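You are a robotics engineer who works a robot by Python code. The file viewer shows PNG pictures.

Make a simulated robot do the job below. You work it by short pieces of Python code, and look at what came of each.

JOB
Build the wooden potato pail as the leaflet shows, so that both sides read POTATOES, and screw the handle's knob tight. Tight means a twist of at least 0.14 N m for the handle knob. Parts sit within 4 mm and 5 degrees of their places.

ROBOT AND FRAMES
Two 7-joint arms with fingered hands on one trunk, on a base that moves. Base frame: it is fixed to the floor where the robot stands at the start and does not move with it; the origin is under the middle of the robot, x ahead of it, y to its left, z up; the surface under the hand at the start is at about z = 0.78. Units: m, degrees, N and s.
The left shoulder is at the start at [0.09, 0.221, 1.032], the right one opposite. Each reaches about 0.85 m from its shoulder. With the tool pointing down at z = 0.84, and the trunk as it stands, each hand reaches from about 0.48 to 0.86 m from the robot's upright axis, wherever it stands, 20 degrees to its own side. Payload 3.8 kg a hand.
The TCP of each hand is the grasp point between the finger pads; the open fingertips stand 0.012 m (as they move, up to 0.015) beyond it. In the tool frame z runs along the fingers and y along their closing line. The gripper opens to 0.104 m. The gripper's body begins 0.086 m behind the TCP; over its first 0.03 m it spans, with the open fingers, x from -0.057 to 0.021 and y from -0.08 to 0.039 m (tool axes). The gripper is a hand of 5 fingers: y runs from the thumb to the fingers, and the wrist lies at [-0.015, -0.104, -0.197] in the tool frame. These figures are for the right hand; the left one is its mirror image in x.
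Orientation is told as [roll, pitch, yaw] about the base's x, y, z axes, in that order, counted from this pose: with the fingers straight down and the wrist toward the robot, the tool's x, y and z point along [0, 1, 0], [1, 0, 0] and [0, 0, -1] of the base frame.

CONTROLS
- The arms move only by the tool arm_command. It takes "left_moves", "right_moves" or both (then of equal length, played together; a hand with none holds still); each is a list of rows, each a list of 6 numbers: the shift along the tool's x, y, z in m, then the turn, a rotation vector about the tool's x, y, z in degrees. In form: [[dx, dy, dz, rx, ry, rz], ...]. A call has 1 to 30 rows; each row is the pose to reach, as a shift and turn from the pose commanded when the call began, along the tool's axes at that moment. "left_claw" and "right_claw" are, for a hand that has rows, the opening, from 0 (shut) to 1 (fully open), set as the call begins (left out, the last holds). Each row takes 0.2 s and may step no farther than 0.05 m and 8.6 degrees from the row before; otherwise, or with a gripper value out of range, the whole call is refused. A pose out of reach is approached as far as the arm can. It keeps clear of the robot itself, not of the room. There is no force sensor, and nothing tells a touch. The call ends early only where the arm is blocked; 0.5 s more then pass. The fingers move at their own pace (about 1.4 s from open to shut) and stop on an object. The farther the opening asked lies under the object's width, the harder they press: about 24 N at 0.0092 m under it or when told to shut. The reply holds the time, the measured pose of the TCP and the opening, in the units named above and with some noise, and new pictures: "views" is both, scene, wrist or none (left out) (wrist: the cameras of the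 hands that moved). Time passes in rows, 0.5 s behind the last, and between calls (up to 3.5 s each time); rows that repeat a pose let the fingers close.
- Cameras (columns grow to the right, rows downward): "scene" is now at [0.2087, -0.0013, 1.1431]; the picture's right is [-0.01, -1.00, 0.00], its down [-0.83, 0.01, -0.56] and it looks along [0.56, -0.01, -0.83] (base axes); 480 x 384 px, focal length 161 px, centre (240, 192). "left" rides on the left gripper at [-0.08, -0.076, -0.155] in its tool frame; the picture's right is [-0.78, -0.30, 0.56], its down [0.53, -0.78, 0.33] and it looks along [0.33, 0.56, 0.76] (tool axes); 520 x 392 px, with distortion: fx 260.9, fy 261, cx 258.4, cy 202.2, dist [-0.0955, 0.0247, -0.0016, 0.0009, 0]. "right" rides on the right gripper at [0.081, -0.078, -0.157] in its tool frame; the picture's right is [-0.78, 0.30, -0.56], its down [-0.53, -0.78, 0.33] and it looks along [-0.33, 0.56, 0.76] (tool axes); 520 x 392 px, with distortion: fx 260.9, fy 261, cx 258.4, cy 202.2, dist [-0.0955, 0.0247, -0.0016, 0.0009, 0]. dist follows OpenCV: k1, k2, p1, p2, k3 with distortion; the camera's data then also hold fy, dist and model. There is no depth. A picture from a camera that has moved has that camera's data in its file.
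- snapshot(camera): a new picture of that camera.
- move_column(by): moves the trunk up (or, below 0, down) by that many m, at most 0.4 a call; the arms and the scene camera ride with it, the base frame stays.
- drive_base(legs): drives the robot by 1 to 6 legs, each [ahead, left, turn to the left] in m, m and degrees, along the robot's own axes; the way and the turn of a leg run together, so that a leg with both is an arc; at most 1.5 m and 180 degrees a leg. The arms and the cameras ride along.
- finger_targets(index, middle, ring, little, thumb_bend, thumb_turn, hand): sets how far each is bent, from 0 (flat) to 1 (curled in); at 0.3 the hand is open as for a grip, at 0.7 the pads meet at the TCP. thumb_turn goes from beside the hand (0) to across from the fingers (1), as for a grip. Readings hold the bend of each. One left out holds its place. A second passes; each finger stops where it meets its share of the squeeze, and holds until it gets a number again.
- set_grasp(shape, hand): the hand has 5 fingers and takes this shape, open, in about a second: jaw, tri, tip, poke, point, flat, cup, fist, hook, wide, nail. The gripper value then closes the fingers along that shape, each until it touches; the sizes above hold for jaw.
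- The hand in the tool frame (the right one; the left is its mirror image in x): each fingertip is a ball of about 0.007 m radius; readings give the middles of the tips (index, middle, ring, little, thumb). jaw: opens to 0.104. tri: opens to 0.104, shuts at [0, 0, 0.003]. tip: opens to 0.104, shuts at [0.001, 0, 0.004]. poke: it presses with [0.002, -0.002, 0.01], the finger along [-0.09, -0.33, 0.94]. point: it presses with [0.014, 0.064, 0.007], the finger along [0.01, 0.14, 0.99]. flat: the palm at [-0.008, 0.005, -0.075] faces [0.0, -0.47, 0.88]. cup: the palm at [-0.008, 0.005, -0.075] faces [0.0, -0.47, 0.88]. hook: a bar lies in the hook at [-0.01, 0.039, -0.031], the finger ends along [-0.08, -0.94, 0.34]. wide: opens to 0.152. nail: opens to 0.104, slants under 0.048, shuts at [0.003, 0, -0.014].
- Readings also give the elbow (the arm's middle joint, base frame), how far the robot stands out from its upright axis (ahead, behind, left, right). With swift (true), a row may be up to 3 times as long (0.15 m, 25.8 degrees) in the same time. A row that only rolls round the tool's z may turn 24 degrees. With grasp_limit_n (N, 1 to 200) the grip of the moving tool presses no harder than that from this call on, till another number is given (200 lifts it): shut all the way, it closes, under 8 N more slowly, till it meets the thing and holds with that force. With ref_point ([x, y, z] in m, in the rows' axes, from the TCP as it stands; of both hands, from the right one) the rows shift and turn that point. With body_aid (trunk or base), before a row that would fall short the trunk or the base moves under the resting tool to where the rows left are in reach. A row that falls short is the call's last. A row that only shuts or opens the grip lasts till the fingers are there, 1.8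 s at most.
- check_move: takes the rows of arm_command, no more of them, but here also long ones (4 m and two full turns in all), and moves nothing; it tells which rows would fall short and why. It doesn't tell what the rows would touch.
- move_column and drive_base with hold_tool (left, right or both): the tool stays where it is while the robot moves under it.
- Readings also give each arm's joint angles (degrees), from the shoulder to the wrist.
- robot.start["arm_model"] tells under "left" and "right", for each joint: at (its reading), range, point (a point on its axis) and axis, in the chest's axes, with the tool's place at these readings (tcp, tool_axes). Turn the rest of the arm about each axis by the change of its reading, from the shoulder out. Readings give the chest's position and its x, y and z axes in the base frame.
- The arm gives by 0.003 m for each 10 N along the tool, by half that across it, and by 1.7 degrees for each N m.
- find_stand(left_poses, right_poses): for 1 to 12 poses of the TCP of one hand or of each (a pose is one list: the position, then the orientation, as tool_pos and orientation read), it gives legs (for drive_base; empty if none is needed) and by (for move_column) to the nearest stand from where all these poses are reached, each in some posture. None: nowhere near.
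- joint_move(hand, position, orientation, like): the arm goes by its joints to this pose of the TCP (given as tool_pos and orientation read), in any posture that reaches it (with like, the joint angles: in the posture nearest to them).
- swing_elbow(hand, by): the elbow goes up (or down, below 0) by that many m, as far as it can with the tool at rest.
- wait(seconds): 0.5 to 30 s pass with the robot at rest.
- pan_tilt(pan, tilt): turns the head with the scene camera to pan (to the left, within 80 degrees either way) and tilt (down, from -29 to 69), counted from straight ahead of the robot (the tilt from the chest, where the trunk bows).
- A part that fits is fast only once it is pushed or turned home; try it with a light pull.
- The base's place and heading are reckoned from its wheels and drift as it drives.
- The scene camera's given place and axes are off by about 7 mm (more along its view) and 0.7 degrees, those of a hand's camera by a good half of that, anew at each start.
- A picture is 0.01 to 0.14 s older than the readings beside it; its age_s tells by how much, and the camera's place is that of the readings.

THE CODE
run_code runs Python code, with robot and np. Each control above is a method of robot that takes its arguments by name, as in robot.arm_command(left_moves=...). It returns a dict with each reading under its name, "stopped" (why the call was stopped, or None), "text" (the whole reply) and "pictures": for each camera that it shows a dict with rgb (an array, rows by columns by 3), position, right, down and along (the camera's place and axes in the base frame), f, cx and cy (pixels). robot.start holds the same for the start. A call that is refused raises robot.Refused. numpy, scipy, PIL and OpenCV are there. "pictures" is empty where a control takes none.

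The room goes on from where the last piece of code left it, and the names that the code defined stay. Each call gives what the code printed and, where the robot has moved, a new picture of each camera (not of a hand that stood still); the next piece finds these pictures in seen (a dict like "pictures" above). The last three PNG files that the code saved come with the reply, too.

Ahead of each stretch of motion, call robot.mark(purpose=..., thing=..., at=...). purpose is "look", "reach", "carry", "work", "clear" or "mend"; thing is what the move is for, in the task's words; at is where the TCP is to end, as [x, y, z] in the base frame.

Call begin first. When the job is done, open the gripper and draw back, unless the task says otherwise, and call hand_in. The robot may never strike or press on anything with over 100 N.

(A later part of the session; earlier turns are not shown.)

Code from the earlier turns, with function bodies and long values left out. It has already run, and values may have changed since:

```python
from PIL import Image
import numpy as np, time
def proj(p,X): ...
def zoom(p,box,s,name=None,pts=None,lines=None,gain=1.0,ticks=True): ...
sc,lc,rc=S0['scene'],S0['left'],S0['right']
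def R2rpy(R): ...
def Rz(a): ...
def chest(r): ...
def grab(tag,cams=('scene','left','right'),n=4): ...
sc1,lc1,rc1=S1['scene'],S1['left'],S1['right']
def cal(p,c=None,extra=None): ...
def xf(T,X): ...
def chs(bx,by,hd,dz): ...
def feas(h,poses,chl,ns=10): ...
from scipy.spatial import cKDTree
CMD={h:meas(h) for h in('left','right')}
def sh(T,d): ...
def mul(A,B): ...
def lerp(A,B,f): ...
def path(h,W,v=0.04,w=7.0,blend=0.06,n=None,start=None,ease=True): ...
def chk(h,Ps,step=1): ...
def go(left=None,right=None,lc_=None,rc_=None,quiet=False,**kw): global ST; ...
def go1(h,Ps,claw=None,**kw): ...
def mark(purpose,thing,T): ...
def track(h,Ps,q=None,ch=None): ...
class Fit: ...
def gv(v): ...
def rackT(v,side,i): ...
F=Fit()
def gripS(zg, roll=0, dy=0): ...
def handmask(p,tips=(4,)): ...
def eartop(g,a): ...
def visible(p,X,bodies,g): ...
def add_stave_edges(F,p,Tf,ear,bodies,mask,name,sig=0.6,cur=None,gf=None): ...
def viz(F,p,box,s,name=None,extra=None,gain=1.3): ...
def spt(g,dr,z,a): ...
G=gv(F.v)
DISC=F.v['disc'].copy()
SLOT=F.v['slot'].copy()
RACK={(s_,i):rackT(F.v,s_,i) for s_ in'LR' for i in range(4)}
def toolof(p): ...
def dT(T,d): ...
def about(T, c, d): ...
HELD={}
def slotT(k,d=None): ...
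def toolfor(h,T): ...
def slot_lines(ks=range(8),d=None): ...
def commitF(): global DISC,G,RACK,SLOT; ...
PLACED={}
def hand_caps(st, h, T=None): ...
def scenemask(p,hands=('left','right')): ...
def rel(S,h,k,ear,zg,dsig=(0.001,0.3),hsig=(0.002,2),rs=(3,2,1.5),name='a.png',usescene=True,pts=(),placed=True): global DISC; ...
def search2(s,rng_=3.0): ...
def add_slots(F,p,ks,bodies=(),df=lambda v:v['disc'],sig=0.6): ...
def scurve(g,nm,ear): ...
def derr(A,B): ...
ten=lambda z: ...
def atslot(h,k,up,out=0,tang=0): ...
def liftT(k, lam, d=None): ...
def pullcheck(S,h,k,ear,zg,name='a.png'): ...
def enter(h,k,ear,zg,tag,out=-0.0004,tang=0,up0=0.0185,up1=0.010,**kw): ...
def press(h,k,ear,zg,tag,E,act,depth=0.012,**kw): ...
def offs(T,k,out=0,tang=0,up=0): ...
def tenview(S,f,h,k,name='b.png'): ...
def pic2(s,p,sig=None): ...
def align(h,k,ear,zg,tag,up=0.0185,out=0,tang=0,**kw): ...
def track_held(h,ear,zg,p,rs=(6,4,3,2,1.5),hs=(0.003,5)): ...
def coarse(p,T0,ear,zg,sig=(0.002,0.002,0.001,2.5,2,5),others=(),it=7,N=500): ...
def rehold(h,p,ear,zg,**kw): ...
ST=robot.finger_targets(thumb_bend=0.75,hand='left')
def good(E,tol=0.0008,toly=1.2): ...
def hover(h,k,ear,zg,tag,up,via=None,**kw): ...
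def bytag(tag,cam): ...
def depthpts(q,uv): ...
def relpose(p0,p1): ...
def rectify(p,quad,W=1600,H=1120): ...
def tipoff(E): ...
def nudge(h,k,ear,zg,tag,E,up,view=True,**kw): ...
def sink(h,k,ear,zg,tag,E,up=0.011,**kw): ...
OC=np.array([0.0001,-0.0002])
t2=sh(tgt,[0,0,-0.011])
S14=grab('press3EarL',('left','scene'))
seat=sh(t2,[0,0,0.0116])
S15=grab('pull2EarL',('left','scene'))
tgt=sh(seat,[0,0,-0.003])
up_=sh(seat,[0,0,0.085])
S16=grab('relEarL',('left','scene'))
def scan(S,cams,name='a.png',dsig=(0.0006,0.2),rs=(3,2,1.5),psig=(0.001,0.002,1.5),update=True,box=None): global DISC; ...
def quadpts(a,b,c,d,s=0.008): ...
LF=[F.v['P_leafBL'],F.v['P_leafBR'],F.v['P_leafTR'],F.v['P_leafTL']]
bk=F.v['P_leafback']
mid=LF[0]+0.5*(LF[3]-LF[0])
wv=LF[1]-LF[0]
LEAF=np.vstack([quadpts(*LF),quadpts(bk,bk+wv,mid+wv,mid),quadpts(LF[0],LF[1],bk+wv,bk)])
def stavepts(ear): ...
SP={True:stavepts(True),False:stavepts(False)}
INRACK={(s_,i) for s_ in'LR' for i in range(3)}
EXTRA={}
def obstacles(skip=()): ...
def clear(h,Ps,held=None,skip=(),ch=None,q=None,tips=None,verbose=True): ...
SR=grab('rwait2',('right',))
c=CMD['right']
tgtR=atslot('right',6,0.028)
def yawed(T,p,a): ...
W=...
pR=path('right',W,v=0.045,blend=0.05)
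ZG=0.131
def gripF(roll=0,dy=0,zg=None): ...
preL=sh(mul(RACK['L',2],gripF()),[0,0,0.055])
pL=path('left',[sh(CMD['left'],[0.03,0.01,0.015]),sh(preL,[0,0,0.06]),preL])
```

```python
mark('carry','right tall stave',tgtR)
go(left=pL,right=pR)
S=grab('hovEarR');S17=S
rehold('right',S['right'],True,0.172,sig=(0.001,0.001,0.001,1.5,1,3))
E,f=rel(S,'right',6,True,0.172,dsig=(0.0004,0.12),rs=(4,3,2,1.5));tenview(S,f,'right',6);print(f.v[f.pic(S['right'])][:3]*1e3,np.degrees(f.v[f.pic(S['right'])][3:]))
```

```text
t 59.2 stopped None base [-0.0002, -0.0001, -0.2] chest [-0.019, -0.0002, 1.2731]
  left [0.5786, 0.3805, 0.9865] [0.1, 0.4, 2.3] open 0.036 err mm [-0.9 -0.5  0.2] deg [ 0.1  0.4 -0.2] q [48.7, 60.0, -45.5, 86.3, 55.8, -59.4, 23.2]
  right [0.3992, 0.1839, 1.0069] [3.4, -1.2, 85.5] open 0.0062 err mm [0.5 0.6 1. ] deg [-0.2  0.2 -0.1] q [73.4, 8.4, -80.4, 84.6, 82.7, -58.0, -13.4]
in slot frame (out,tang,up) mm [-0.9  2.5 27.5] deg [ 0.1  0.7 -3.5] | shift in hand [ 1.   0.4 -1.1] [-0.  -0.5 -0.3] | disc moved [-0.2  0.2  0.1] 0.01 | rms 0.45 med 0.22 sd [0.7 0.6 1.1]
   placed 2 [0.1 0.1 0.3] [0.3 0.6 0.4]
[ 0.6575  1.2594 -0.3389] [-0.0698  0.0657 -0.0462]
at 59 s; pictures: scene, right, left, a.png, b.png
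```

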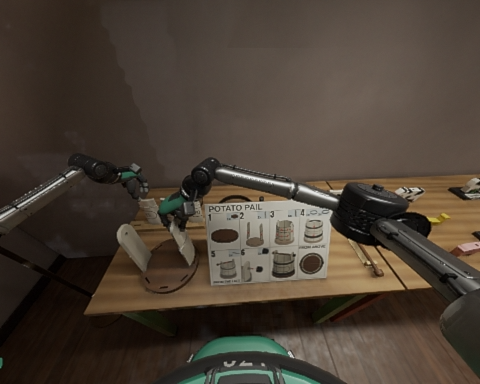

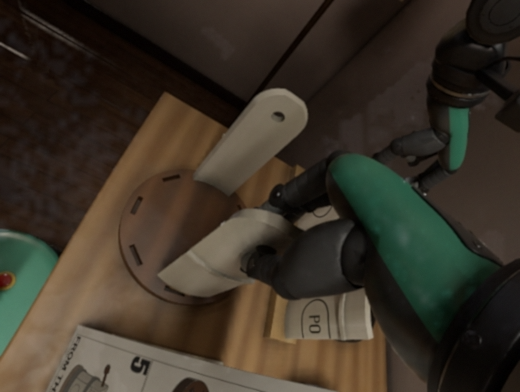

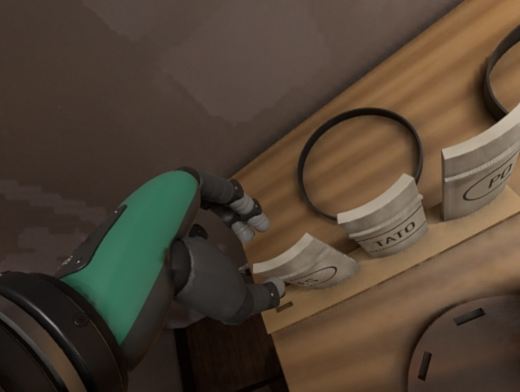

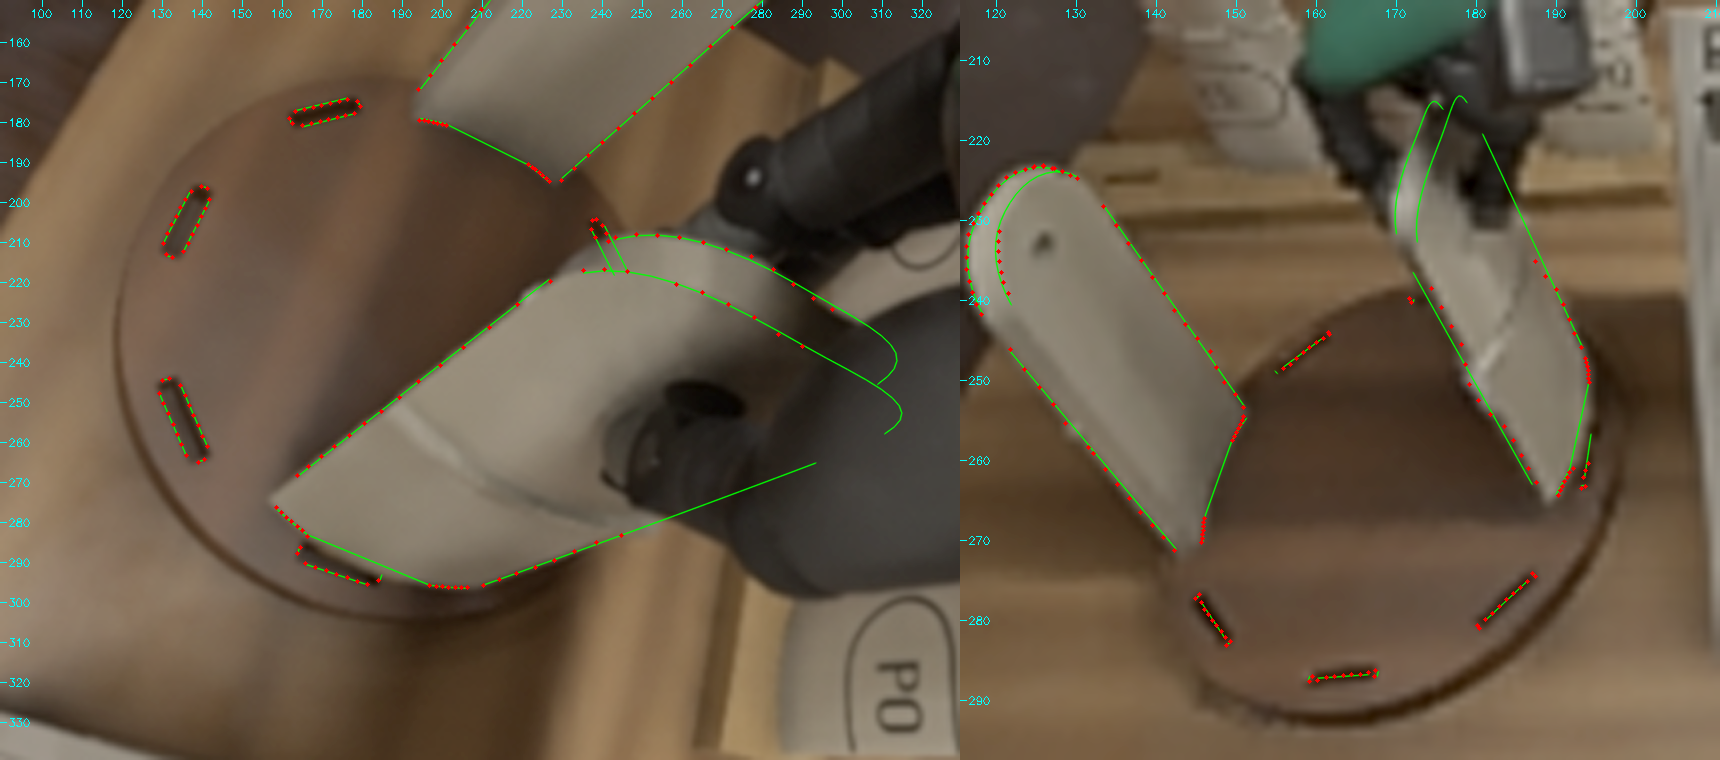

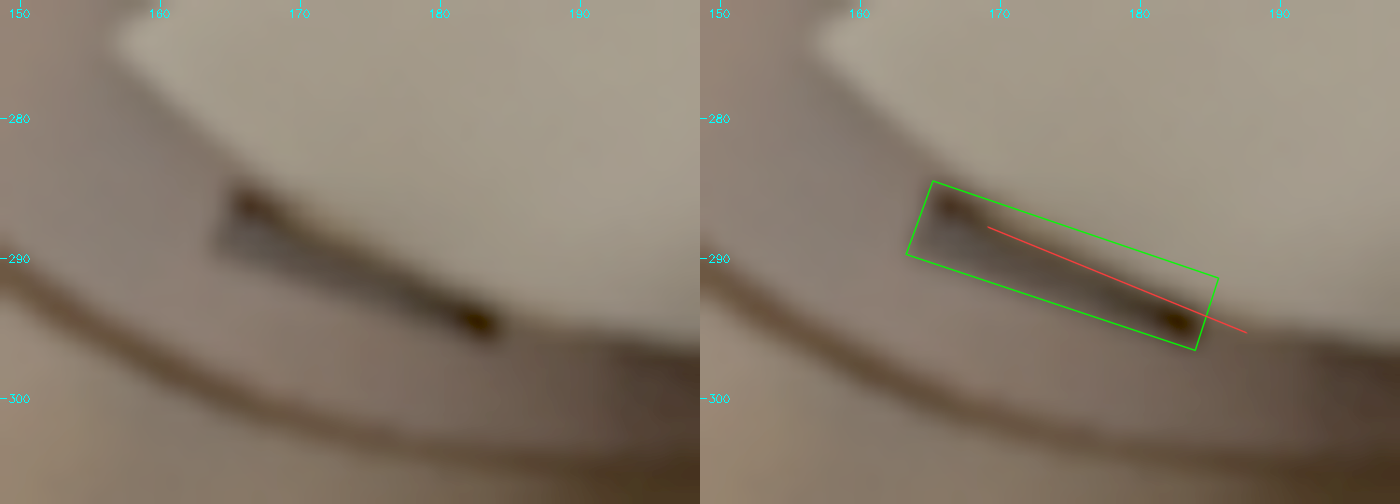

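```python
RD=0.1035
def rimfn(df=lambda v:v['disc'],rf=None):
    t=np.linspace(0,2*np.pi,72,endpoint=False)
    def f(v):
        d=df(v);r=rf(v) if rf else RD;return np.c_[d[0]+r*np.cos(t),d[1]+r*np.sin(t),np.full(len(t),d[2])]
    return f
def add_rim(F,p,bodies,rf=None,sig=0.8):
    q=F.cam(p);fn=rimfn(rf=rf);X=fn(F.v);m=scenemask(p) if p['cam']=='scene' else handmask(p,(0,1,4));vis=np.ones(len(X),bool);e=0.004
    for d in([0,0,0],[e,0,0],[-e,0,0],[0,e,0],[0,-e,0]):vis&=visible(q,X+d,bodies,G)
    # keep where the side wall is hidden or at least 3 px wide
    n=X-np.r_[F.v['disc'][:3]];n/=np.linalg.norm(n,axis=1)[:,None];u=proj(q,X);un=proj(q,X+0.001*n)-u;un/=np.linalg.norm(un,axis=1)[:,None];w=((proj(q,X-[0,0,0.018])-u)*un).sum(1)
    vis&=(w<-0.3)|(w>3.2);F.edge(p,fn,sig,'rim',mask=lambda uv:vis&m(uv),thr=3)
F.add('RD',RD,0.003)
for k in F.pr:
    if k[:4]=='pic_':F.pr[k]=(F.pr[k][0],np.r_[[.0007]*3,[np.radians(.08)]*3])
p=S17['right'];bod=[(mul(CMD['right'],HELD['right']),True),(slotT(2),True)]
add_slots(F,p,[0,1,3,4,5,7],bod);add_rim(F,p,bod,lambda v:v['RD'][0])
add_stave_edges(F,p,lambda v:rackT(v,'L',0),False,[(RACK['L',0],False)],handmask(p),'L0',sig=0.8)
F.add('ear2',np.zeros(6),np.r_[.0005,.0005,.002,np.radians([.3,.5,1.5])]);E2=lambda v:dT(slotT(2,v['disc']),v['ear2'])
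add_stave_edges(F,p,E2,True,bod,handmask(p,(0,1,4)),'ear2',sig=0.8,cur=['ibot','oA','oB','iA','iB','to','ti'])
p=S16['left'];bod=[(slotT(2),True)];add_slots(F,p,[0,3,4,5,6,7],bod);add_rim(F,p,bod,lambda v:v['RD'][0]);add_stave_edges(F,p,E2,True,bod,handmask(p,(0,1,4)),'ear2',sig=0.8)
add_stave_edges(F,p,lambda v:rackT(v,'L',2),False,[(RACK['L',2],False)],handmask(p),'L2',sig=0.8)
p=S17['left'];add_slots(F,p,[0,1]);bodies=[(RACK[k],False) for k in INRACK]
for i in range(3):add_stave_edges(F,p,(lambda i:lambda v:rackT(v,'L',i))(i),False,bodies,handmask(p,(0,1,4)),'L%d'%i,sig=0.8)
for p in(lc,lc1):add_rim(F,p,[],lambda v:v['RD'][0])
p=S17['right']
zoom(p,(60,310,360,392),5,'c.png',pts=proj(F.cam(p),np.array([F.v['P_'+k] for k in('leafTL','leafBL','leafback','oneb')])))
for r_ in(3,2,1.5):F.search(r_);F.solve(2)
F.rep(['cal_scene','cal_left','cal_right','disc','RD','slot','G','rackL','rackR','ear2']+[F.pic(p) for p in(S17['right'],S17['left'],S16['left'])],2.5)
viz(F,S17['right'],(100,80,400,350),5,'a.png')
viz(F,S16['left'],(160,160,420,392),5,'b.png')
```

```text
rms 0.46 med 0.22
cal_scene [-4.5 -3.  -0.8] [-0.77  0.19  0.47] [-0.0018 -0.0015 -0.4613 -0.4157] sd [1.3 1.3 1.7]
cal_left [ -0.8  -6.5 -10.9] [-0.31  0.29  0.26] [-0.0003  0.001  -0.7664 -1.2364] sd [0.6 0.6 1. ]
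cal_right [-2.6  1.7  3.2] [ 0.09  0.3  -0.43] [ 0.0062 -0.0003 -0.1559 -0.1738] sd [0.6 0.6 1.2]
disc [0.3938 0.2659 0.8011 2.3805 0.0905] sd [0.0004 0.0004 0.0012 0.0747 0.0001]
RD [0.1041] sd [0.0002]
slot [0.007  0.0289] sd [0.0001 0.0002]
G [ 0.0949  0.0089  0.0494 21.8594  0.1485  0.1138  0.003   0.2182  0.1897  0.007   0.0347  2.4097  0.1642] sd [0.0004 0.0001 0.0013 0.1061 0.0004 0.0199 0.002  0.0006 0.0009 0.002  0.002  0.1107 0.0281]
rackL [0.5813 0.2005 0.8006 2.4723] sd [0.0007 0.0005 0.0012 0.1153]
rackR [ 0.6001 -0.2489  0.8006  2.3201] sd [0.0008 0.0006 0.0012 0.1235]
ear2 [-0.0001  0.0002  0.0008  0.0005  0.0035  0.0199] sd [0.0004 0.0003 0.0005 0.0021 0.002  0.0057]
pic_hovEarR_right [0.5 0.5 0.1] [-0.04  0.05 -0.05] [] sd [0.6 0.7 0.7]
pic_hovEarR_left [-0.   0.7 -0.2] [-0.02 -0.    0.01] [] sd [0.4 0.4 0.5]
pic_relEarL_left [ 0.   0.3 -0.4] [-0.04 -0.04 -0.06] [] sd [0.6 0.6 0.5]
at 59 s; pictures: c.png, a.png, b.png
```

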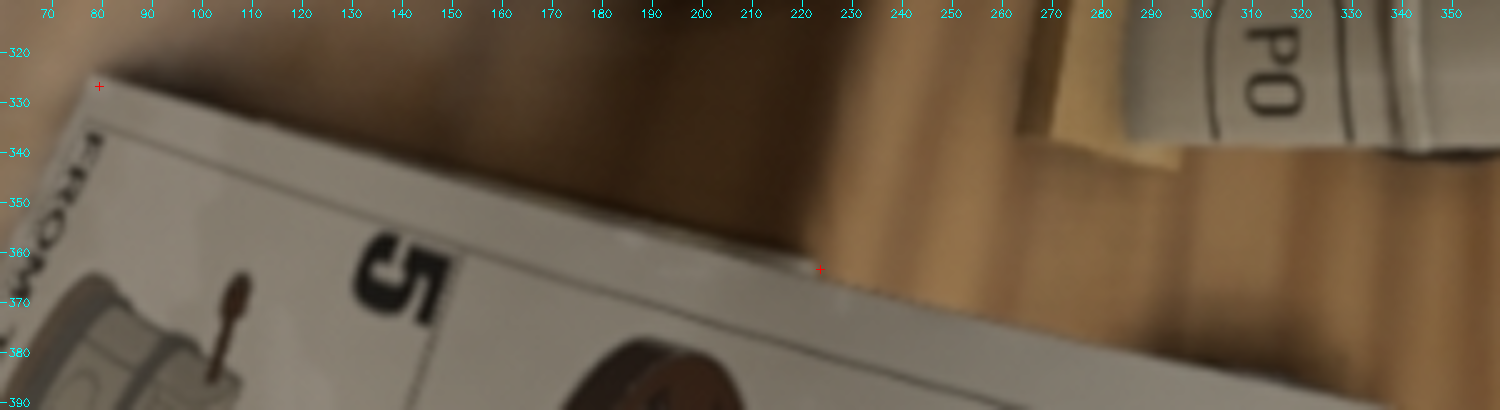

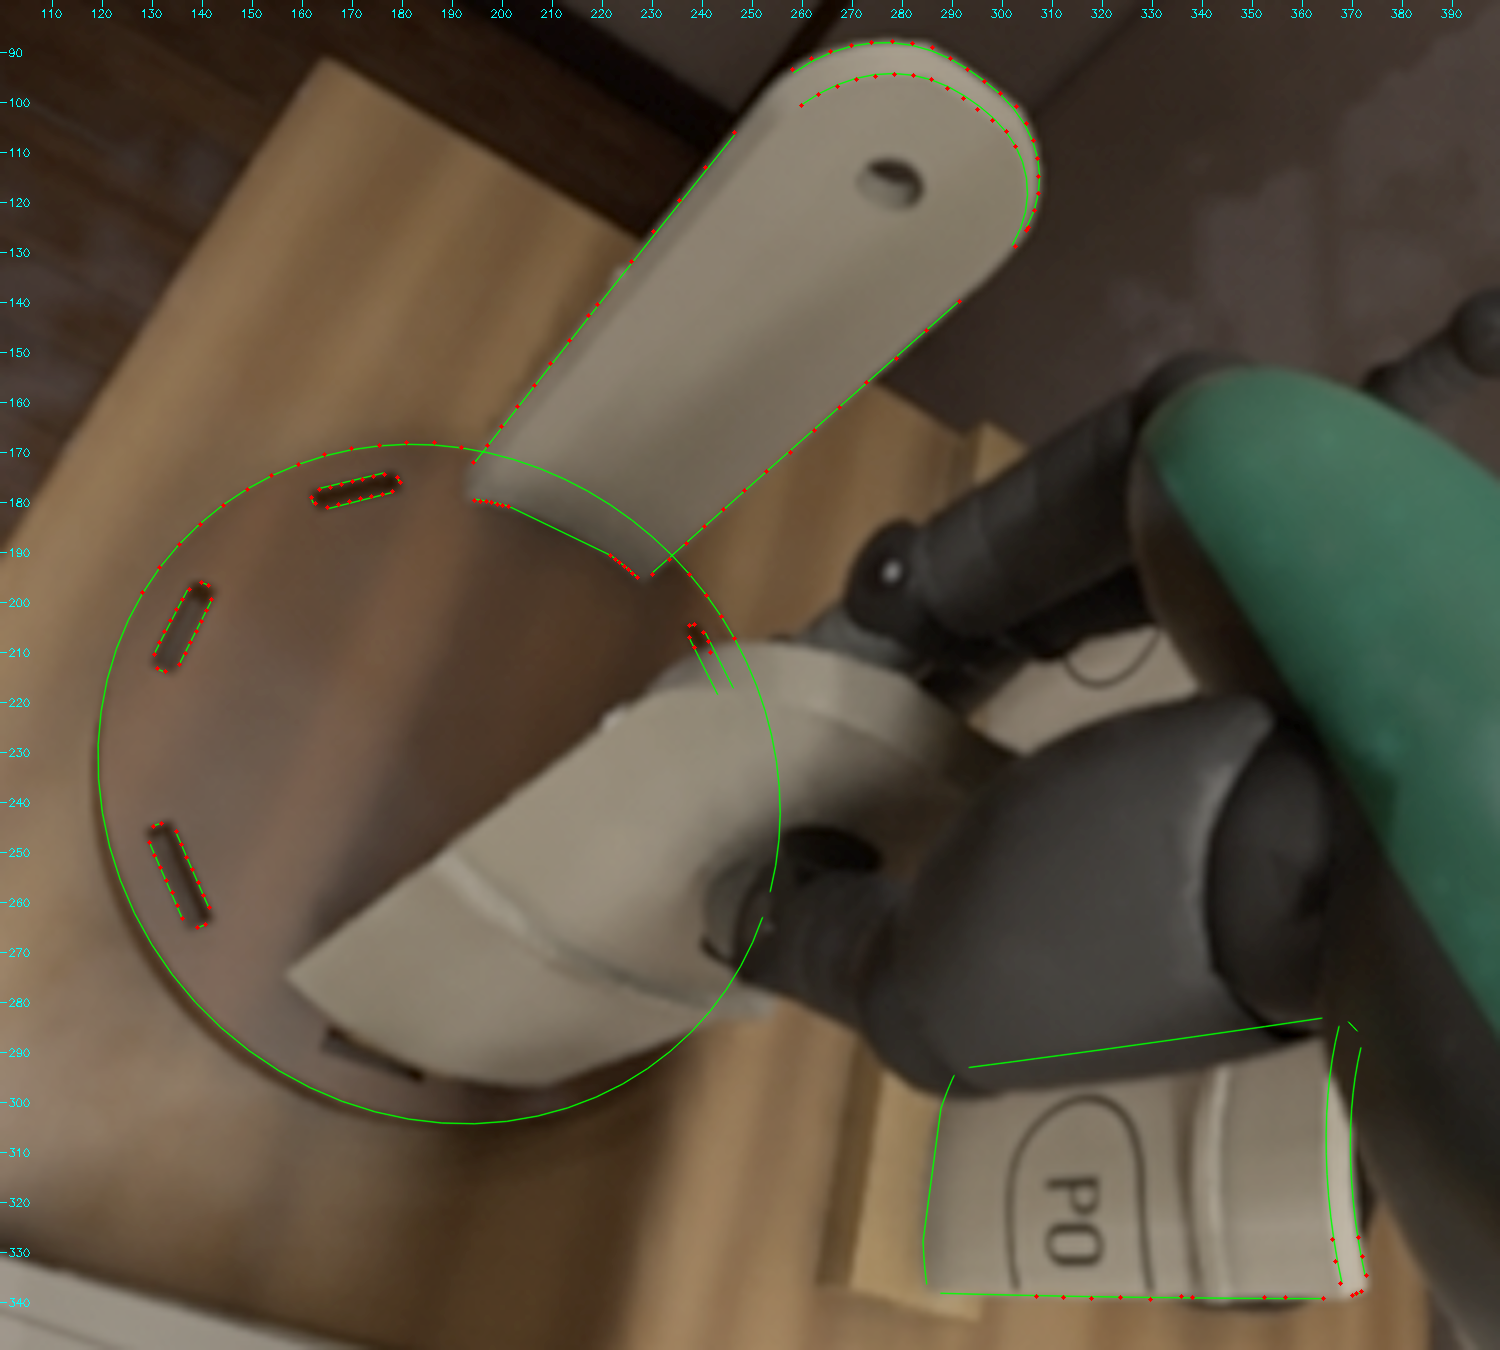

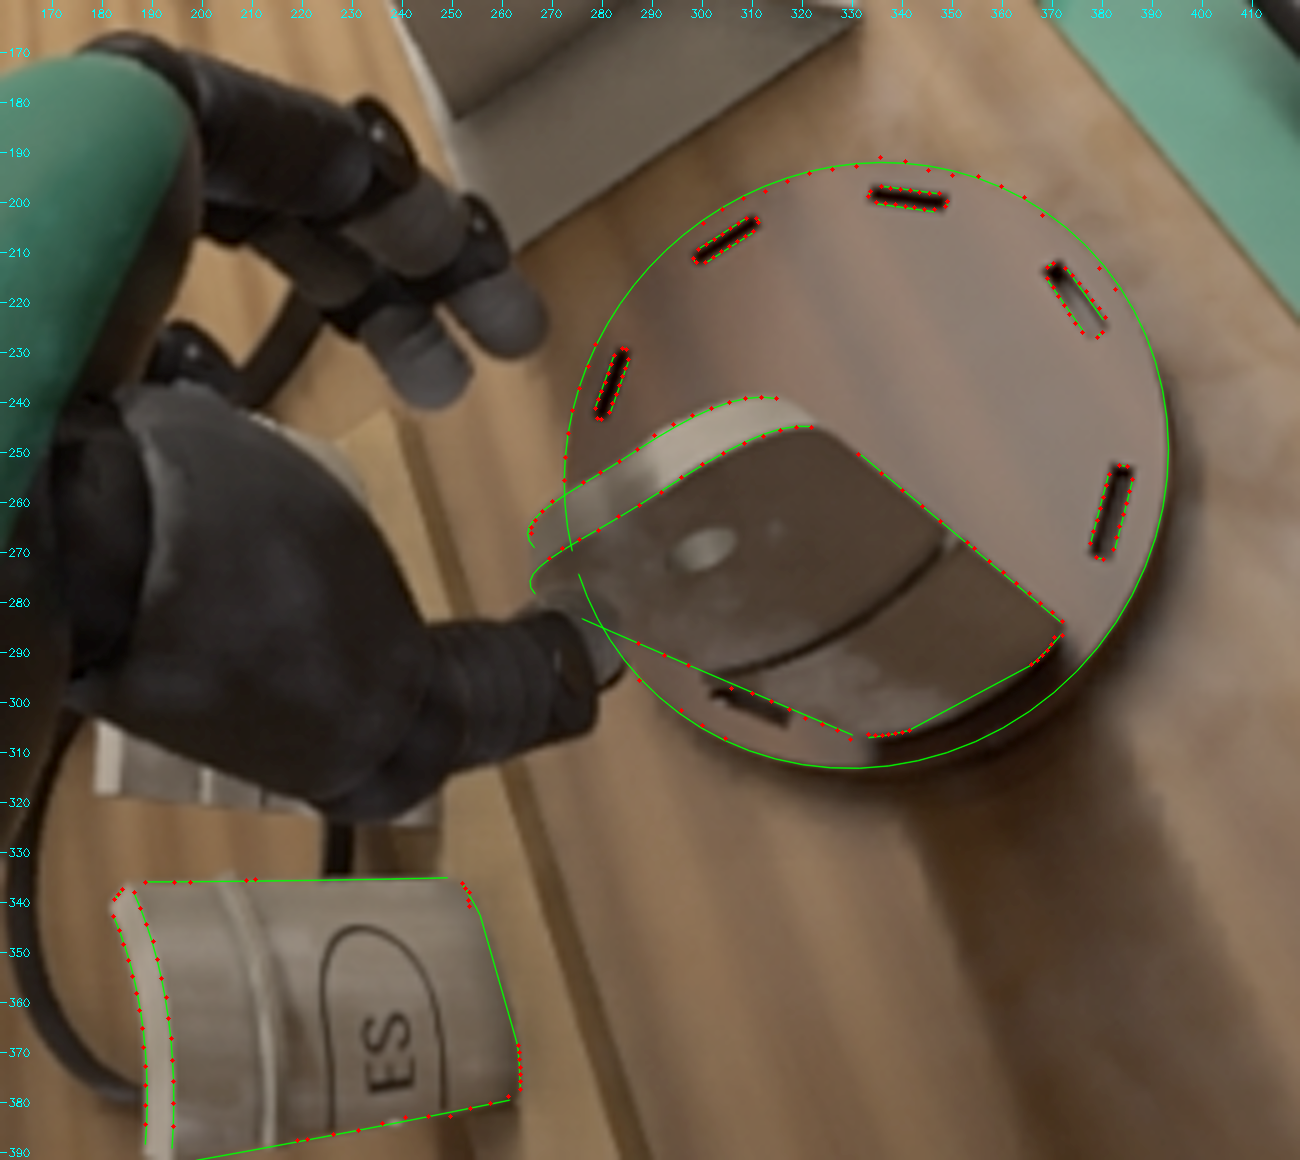

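```python
commitF();RD=F.v['RD'][0]
_add_slots=add_slots
def add_slots(F,p,ks,bodies=(),df=lambda v:v['disc'],sig=0.6):
    _add_slots(F,p,ks,bodies,df,sig)
    if p['cam']!='scene':add_rim(F,p,bodies)
E,f=rel(S17,'right',6,True,0.172,dsig=(0.0003,0.1),name=None)
mark('carry','right tall stave',atslot('right',6,0.0185))
E,S=hover('right',6,True,0.172,'hov2EarR',0.0185);print(np.round((tipoff(E)-OC)*1e3,2))
```

```text
in slot frame (out,tang,up) mm [-1.1  2.7 26.4] deg [ 0.2  0.7 -3.6] | shift in hand [-0.   0.5 -0.5] [ 0.1 -0.1 -0.1] | disc moved [-0.1  0.   0.1] 0.00 | rms 0.42 med 0.21 sd [0.7 0.5 1.1]
   placed 2 [0.1 0.1 0.2] [0.2 0.4 0.3]
in slot frame (out,tang,up) mm [-0.5 -1.  18.5] deg [0.  0.  0.3] | shift in hand [ 0.5 -0.4  1.1] [-0.   0.  -0.1] | disc moved [-0.1 -0.3  0.2] 0.02 | rms 0.48 med 0.22 sd [0.7 0.6 1.1]
   placed 2 [0.2 0.1 0.1] [0.1 0.3 0.3]
[-0.6 -0.8]
at 60 s; pictures: scene, right, a.png, b.png
```

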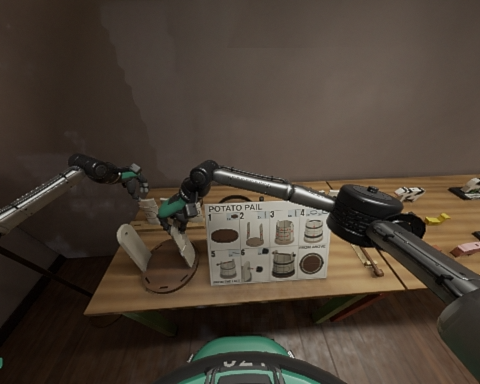

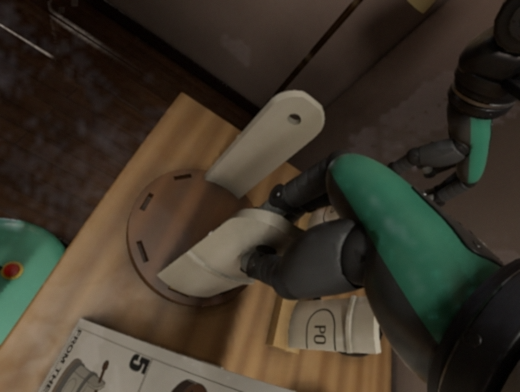

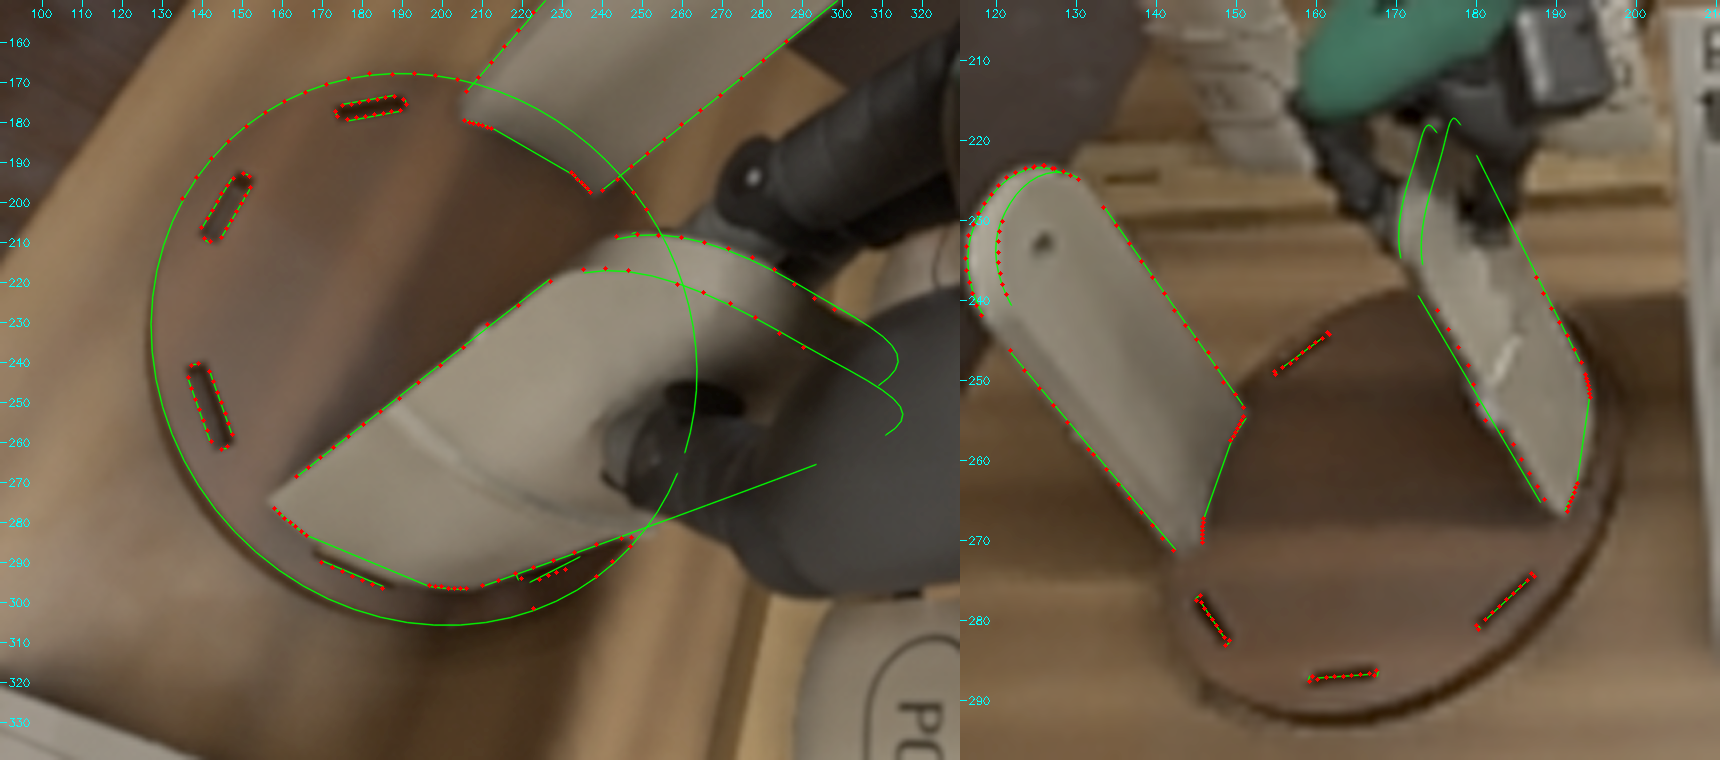

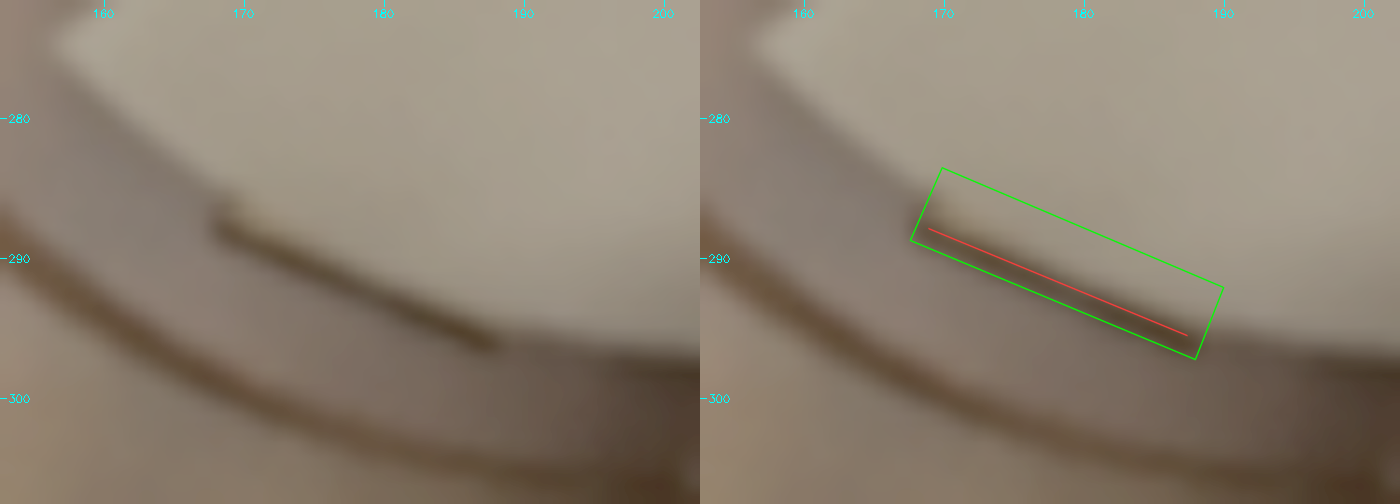

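```python
def sink(h,k,ear,zg,tag,E,up=0.0112,g=0.9,**kw):
    d=OC-tipoff(E);tgt=offs(CMD[h],k,d[0]*g,d[1]*g,up-E[0][2]);a=offs(CMD[h],k,d[0]*g,d[1]*g,-0.0008)
    go1(h,[a,lerp(a,tgt,.25),lerp(a,tgt,.5),lerp(a,tgt,.75),tgt],quiet=True)
    S=grab(tag,(h,'scene'));E,f=rel(S,h,k,ear,zg,dsig=(0.0004,0.12),**kw);act=CMD[h];CMD[h]=tgt;print('fit vs cmd',derr(act,tgt));return E,act,S
E,act,S=sink('right',6,True,0.172,'inEarR',E)
```

```text
in slot frame (out,tang,up) mm [ 0.6 -0.2 10.6] deg [0.1 0.1 0.3] | shift in hand [-0.4  0.4 -0.5] [0.1 0.  0.2] | disc moved [ 0.1 -0.   0.1] -0.00 | rms 0.43 med 0.19 sd [0.7 0.6 1.1]
   placed 2 [ 0.1 -0.   0.2] [0.2 0.4 0.3]
fit vs cmd (array([-0.1, -1. , -0. ]), array([ 0.01,  0.04, -0.14]))
at 61 s; pictures: scene, right, a.png
```

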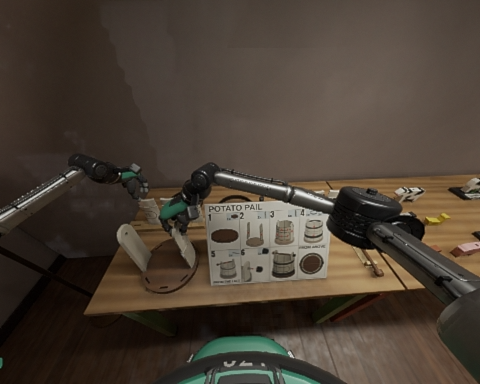

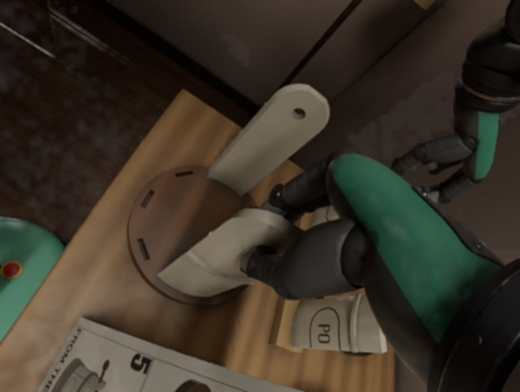

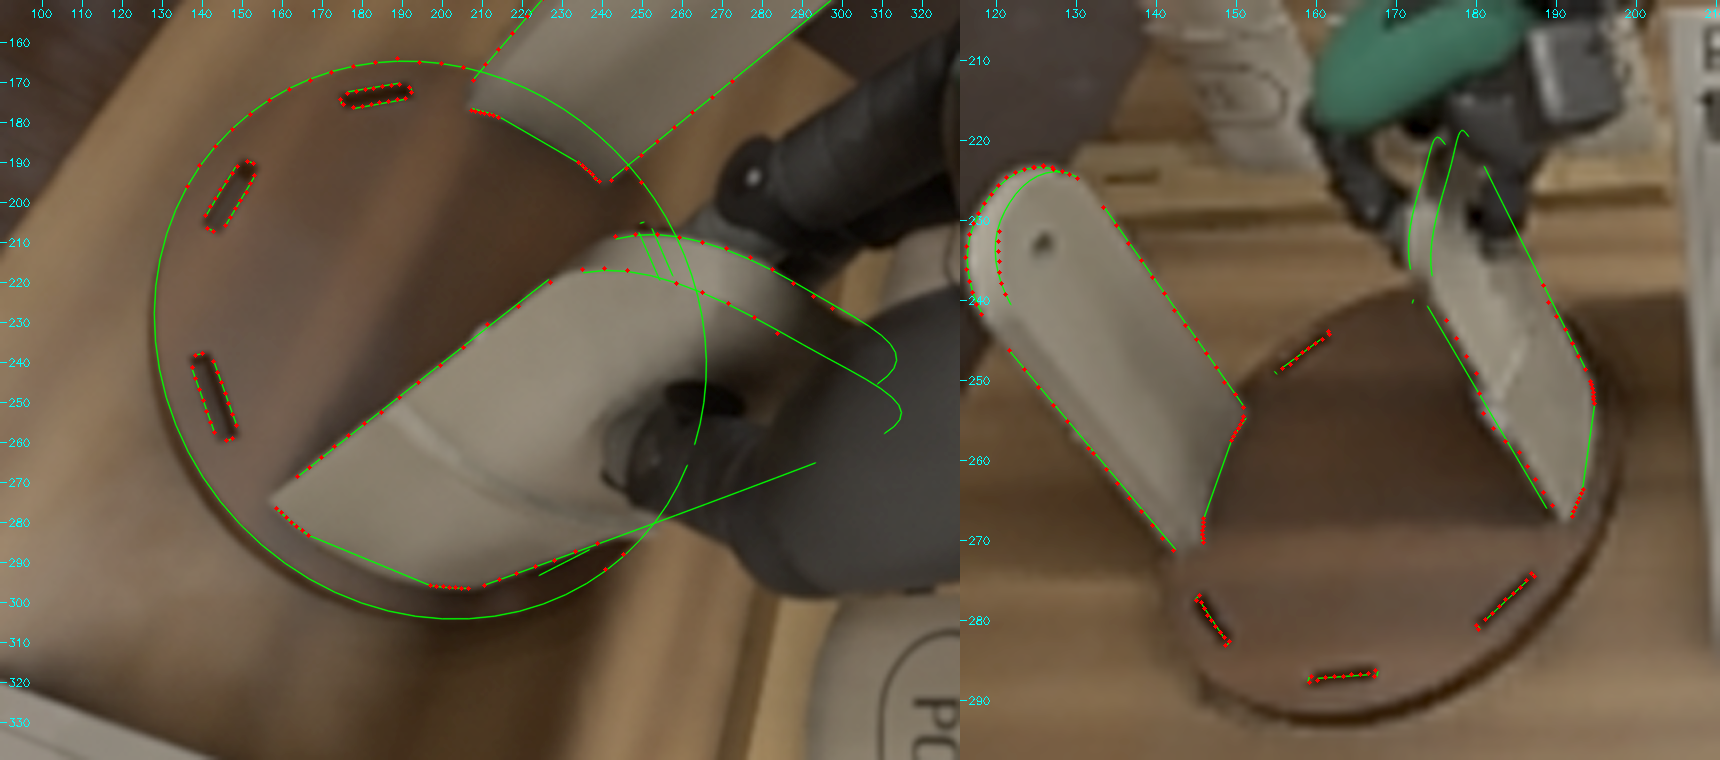

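```python
def seat_release(h,k,ear,E,act,thing,lift=0.07,depth=0.005,claw=0.35,after=(),zg=None):
    seat=(np.r_[CMD[h][0][:2],act[0][2]-E[0][2]+0.0005],CMD[h][1]);tgt=sh(seat,[0,0,-depth])
    mark('work',thing,seat);go1(h,path(h,[tgt],v=0.005,ease=False),quiet=True)
    up_=sh(seat,[0,0,lift]);mark('clear',thing,up_)
    go1(h,[sh(seat,[0,0,-0.003]),sh(seat,[0,0,-0.002]),sh(seat,[0,0,-0.001])]+path(h,[up_]+list(after),v=0.025,start=seat,blend=0.02),claw=claw)
    PLACED[k]=dict(ear=ear)
seat_release('right',6,True,E,act,'right tall stave',lift=0.085)
S18=grab('relEarR',('right','scene'));f=scan(S18,('right','scene'))
```

```text
t 64.7 stopped None base [-0.0002, -0.0001, -0.2] chest [-0.0206, 0.0006, 1.2739]
  right [0.3951, 0.1843, 1.0648] [3.5, -0.5, 89.5] open 0.036 err mm [-1.4  0.8 -0.5] deg [-0.2  0.  -0.1] q [78.1, 6.9, -76.3, 84.4, 88.0, -64.8, -15.7]
disc [0.3935 0.2654 0.8016 2.4184] moved [-0.2 -0.2  0. ] 0.02 rms 0.44
  slot 2 [-0.1  0.2  1. ] [0.1 0.3 0.8] sd z 0.8
  slot 6 [0.  0.6 0.1] [0.1 0.1 0.1] sd z 1.3
at 65 s; pictures: scene, right, a.png
```

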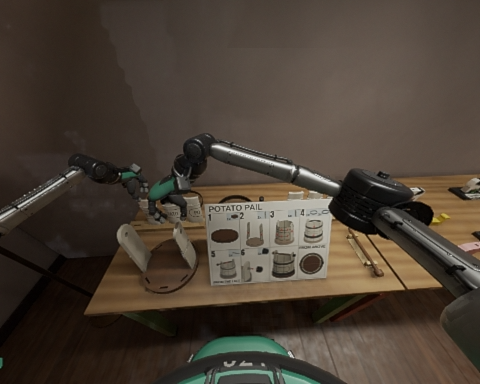

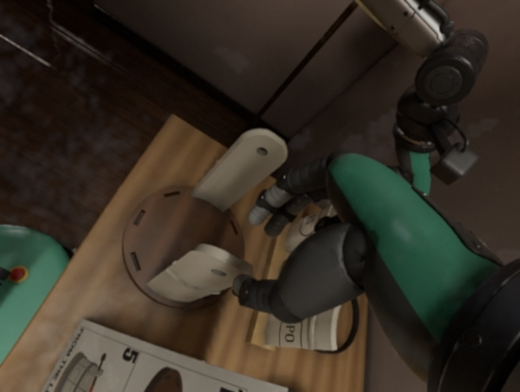

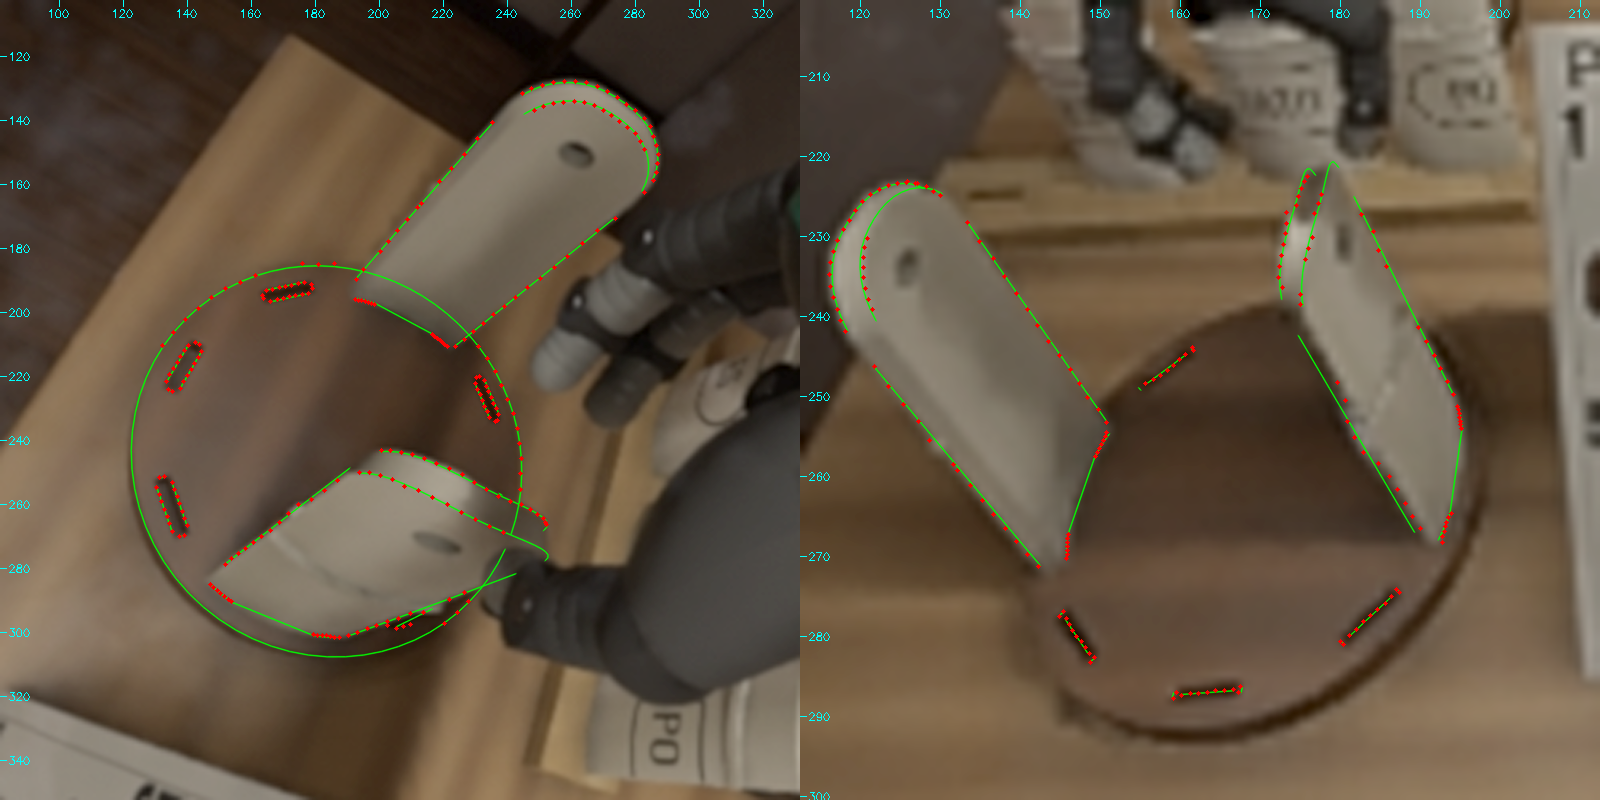

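```python
def aslist(T): return [*T[0],*R2rpy(T[1])]
def plT(k,roll,up=0.0): return mul(sh(slotT(k),[0,0,up]),gripF(roll))
jobs={'left':[(1,0),(1,15),(0,0),(0,-15),(0,15),(3,-25),(3,-15),(4,0),(4,20),(4,-20)],'right':[(7,0),(7,-15),(7,15),(5,25),(5,15),(4,0),(4,-20),(4,20),(0,0),(0,20),(0,-20)]}
stands=[(bx,by,hd,dz) for bx,by,hd in[(0,0,0),(0.06,0,0),(-0.08,0,0),(0,0.1,0),(0.04,0.1,0),(-0.08,0.1,0),(0,0.2,0),(-0.08,0.2,0),(0,0,15),(0,0.08,15)] for dz in(0.14,0.22,0.3)]
chl=[chs(*s) for s in stands]
mL,qL=feas('left',[aslist(plT(*j)) for j in jobs['left']],chl,16);mR,qR=feas('right',[aslist(plT(*j)) for j in jobs['right']],chl,16)
print(' '*24,' '.join(f'{k}/{r:<3}' for k,r in jobs['left']),'||',' '.join(f'{k}/{r:<3}' for k,r in jobs['right']))
for s,a,b in zip(stands,mL,mR):print(f'{str(s):24}',' '.join(f'{v:<5.0f}' for v in a),'||',' '.join(f'{v:<5.0f}' for v in b))
print(qL[1].round(),qR[1].round())
```

```text
1/0   1/15  0/0   0/-15 0/15  3/-25 3/-15 4/0   4/20  4/-20 || 7/0   7/-15 7/15  5/25  5/15  4/0   4/-20 4/20  0/0   0/20  0/-20
(0, 0, 0, 0.14)          15    11    7     10    2     -1    -1    -1    -1    -1    || -1    -1    18    11    18    -1    8     -1    -1    -1    -1   
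(0, 0, 0, 0.22)          24    13    11    13    8     4     9     -1    3     -1    || -1    -1    10    15    20    -1    15    -1    -1    -1    -1   
(0, 0, 0, 0.3)           23    -1    -1    -1    -1    19    23    13    19    14    || -1    -1    -1    16    19    -1    15    -1    -1    -1    -1   
(0.06, 0, 0, 0.14)       24    14    10    11    9     -1    -1    -1    -1    -1    || 13    -1    24    8     14    -1    8     -1    -1    -1    -1   
(0.06, 0, 0, 0.22)       24    15    14    19    11    -1    -1    -1    -1    -1    || 5     -1    20    11    19    -1    13    -1    -1    -1    -1   
(0.06, 0, 0, 0.3)        28    18    18    21    13    12    15    5     12    6     || -1    -1    10    -1    21    -1    7     -1    -1    -1    -1   
(-0.08, 0, 0, 0.14)      11    -1    2     -1    -1    6     11    -1    4     -1    || -1    -1    -1    16    20    2     15    -1    -1    -1    -1   
(-0.08, 0, 0, 0.22)      -1    -1    -1    -1    -1    17    22    11    16    11    || -1    -1    -1    16    20    -1    15    -1    -1    -1    -1   
(-0.08, 0, 0, 0.3)       -1    -1    -1    -1    -1    32    37    26    31    27    || -1    -1    -1    13    17    -1    12    -1    -1    -1    -1   
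(0, 0.1, 0, 0.14)        24    14    10    13    7     -1    -1    -1    -1    -1    || 26    8     38    20    18    15    20    2     -1    -1    -1   
(0, 0.1, 0, 0.22)        32    18    14    18    7     -1    -1    -1    -1    3     || 17    -1    32    29    27    16    29    6     -1    -1    -1   
(0, 0.1, 0, 0.3)         26    10    -1    -1    -1    15    17    13    14    18    || -1    -1    20    35    39    22    35    8     -1    -1    -1   
(0.04, 0.1, 0, 0.14)     26    21    13    18    10    -1    -1    -1    -1    -1    || 32    19    42    -1    -1    12    -1    -1    -1    8     -1   
(0.04, 0.1, 0, 0.22)     32    25    15    19    11    -1    -1    -1    -1    -1    || 26    6     37    23    22    16    -1    2     -1    -1    -1   
(0.04, 0.1, 0, 0.3)      34    22    16    18    10    9     11    8     9     13    || 11    -1    29    33    35    20    35    8     -1    -1    -1   
(-0.08, 0.1, 0, 0.14)    18    6     -1    2     -1    -1    5     -1    -1    5     || -1    -1    25    30    30    21    30    7     -1    -1    -1   
(-0.08, 0.1, 0, 0.22)    18    -1    -1    -1    -1    12    16    11    11    16    || -1    -1    -1    35    38    22    32    8     -1    -1    -1   
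(-0.08, 0.1, 0, 0.3)     -1    -1    -1    -1    -1    28    31    26    27    31    || -1    -1    -1    33    36    20    32    5     -1    -1    -1   
(0, 0.2, 0, 0.14)        33    20    14    18    5     -1    -1    -1    -1    -1    || 34    22    44    3     3     -1    3     16    2     16    -1   
(0, 0.2, 0, 0.22)        24    25    12    17    2     -1    2     5     -1    15    || 29    19    48    13    13    21    13    13    -1    -1    -1   
(0, 0.2, 0, 0.3)         33    -1    -1    -1    -1    17    17    19    17    20    || 21    -1    39    27    27    31    28    18    -1    -1    -1   
(-0.08, 0.2, 0, 0.14)    23    10    -1    -1    -1    2     5     7     2     17    || 21    -1    36    15    16    23    14    21    -1    -1    -1   
(-0.08, 0.2, 0, 0.22)    19    -1    -1    -1    -1    14    16    18    14    23    || -1    -1    32    25    26    32    25    22    -1    -1    -1   
(-0.08, 0.2, 0, 0.3)     -1    -1    -1    -1    -1    29    31    32    29    26    || -1    -1    -1    40    41    38    40    24    -1    -1    -1   
(0, 0, 15, 0.14)         14    5     3     2     2     -1    7     -1    -1    -1    || 32    14    43    23    28    12    22    -1    -1    -1    -1   
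(0, 0, 15, 0.22)         10    -1    -1    -1    -1    13    18    7     12    7     || 22    -1    34    24    31    14    26    -1    -1    -1    -1   
(0, 0, 15, 0.3)          -1    -1    -1    -1    -1    29    33    22    28    23    || -1    -1    24    27    32    13    26    -1    -1    -1    -1   
(0, 0.08, 15, 0.14)      19    10    4     7     3     -1    -1    -1    -1    -1    || 39    26    51    15    12    22    15    10    -1    24    -1   
(0, 0.08, 15, 0.22)      21    -1    -1    -1    -1    9     13    6     8     11    || 37    23    52    23    22    22    25    11    -1    -1    -1   
(0, 0.08, 15, 0.3)       -1    -1    -1    -1    -1    24    28    21    24    25    || 27    -1    43    35    35    26    36    13    -1    -1    -1   
[[  85.   51. -105.   63.  -53.   91.   54.]
 [  93.   -7.  128.   50.   58.  102.   17.]
 [  87.   30. -110.   53.  -65.  104.   23.]
 [  86.   34. -109.   51.  -56.  102.   11.]
 [  87.   24. -114.   51.  -71.  107.   33.]
 [  18.  106.  -59.  140.    4.  -27.   47.]
 [  -7.  117.  -35.  135.   -4.  -13.   74.]
 [  30.   92.  -65.  142.   23.  -53.   78.]
 [   9.  108.  -52.  141.    3.  -22.  112.]
 [ -25.  -18.   -2.  142.  151.   74.  161.]] [[ 168.  145.  145.  138. -132.   55.  101.]
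 [  77.  -21.  -89.   25.  -65.   84.   91.]
 [  75.  -13.  -90.   37.  -64.   67.   78.]
 [  62.   -8.  -96.   95.   16.  -88.   48.]
 [  64.   -3.  -94.   98.   24.  -80.   52.]
 [ 168.  145.  138.  136. -162.   46. -139.]
 [  54.   -8.  -92.   94.   13.  -84.  105.]
 [  59.  -21.  -94.   75.   23. -111.   86.]
 [  90.  -21. -145.   27.  162.  -84.  170.]
 [  89.  -21.  -87.    4.  112.  -99.  170.]
 [ -64.  145.   59.  112.  -45.   49.   57.]]
at 65 s; pictures: none, as the robot has not moved
```

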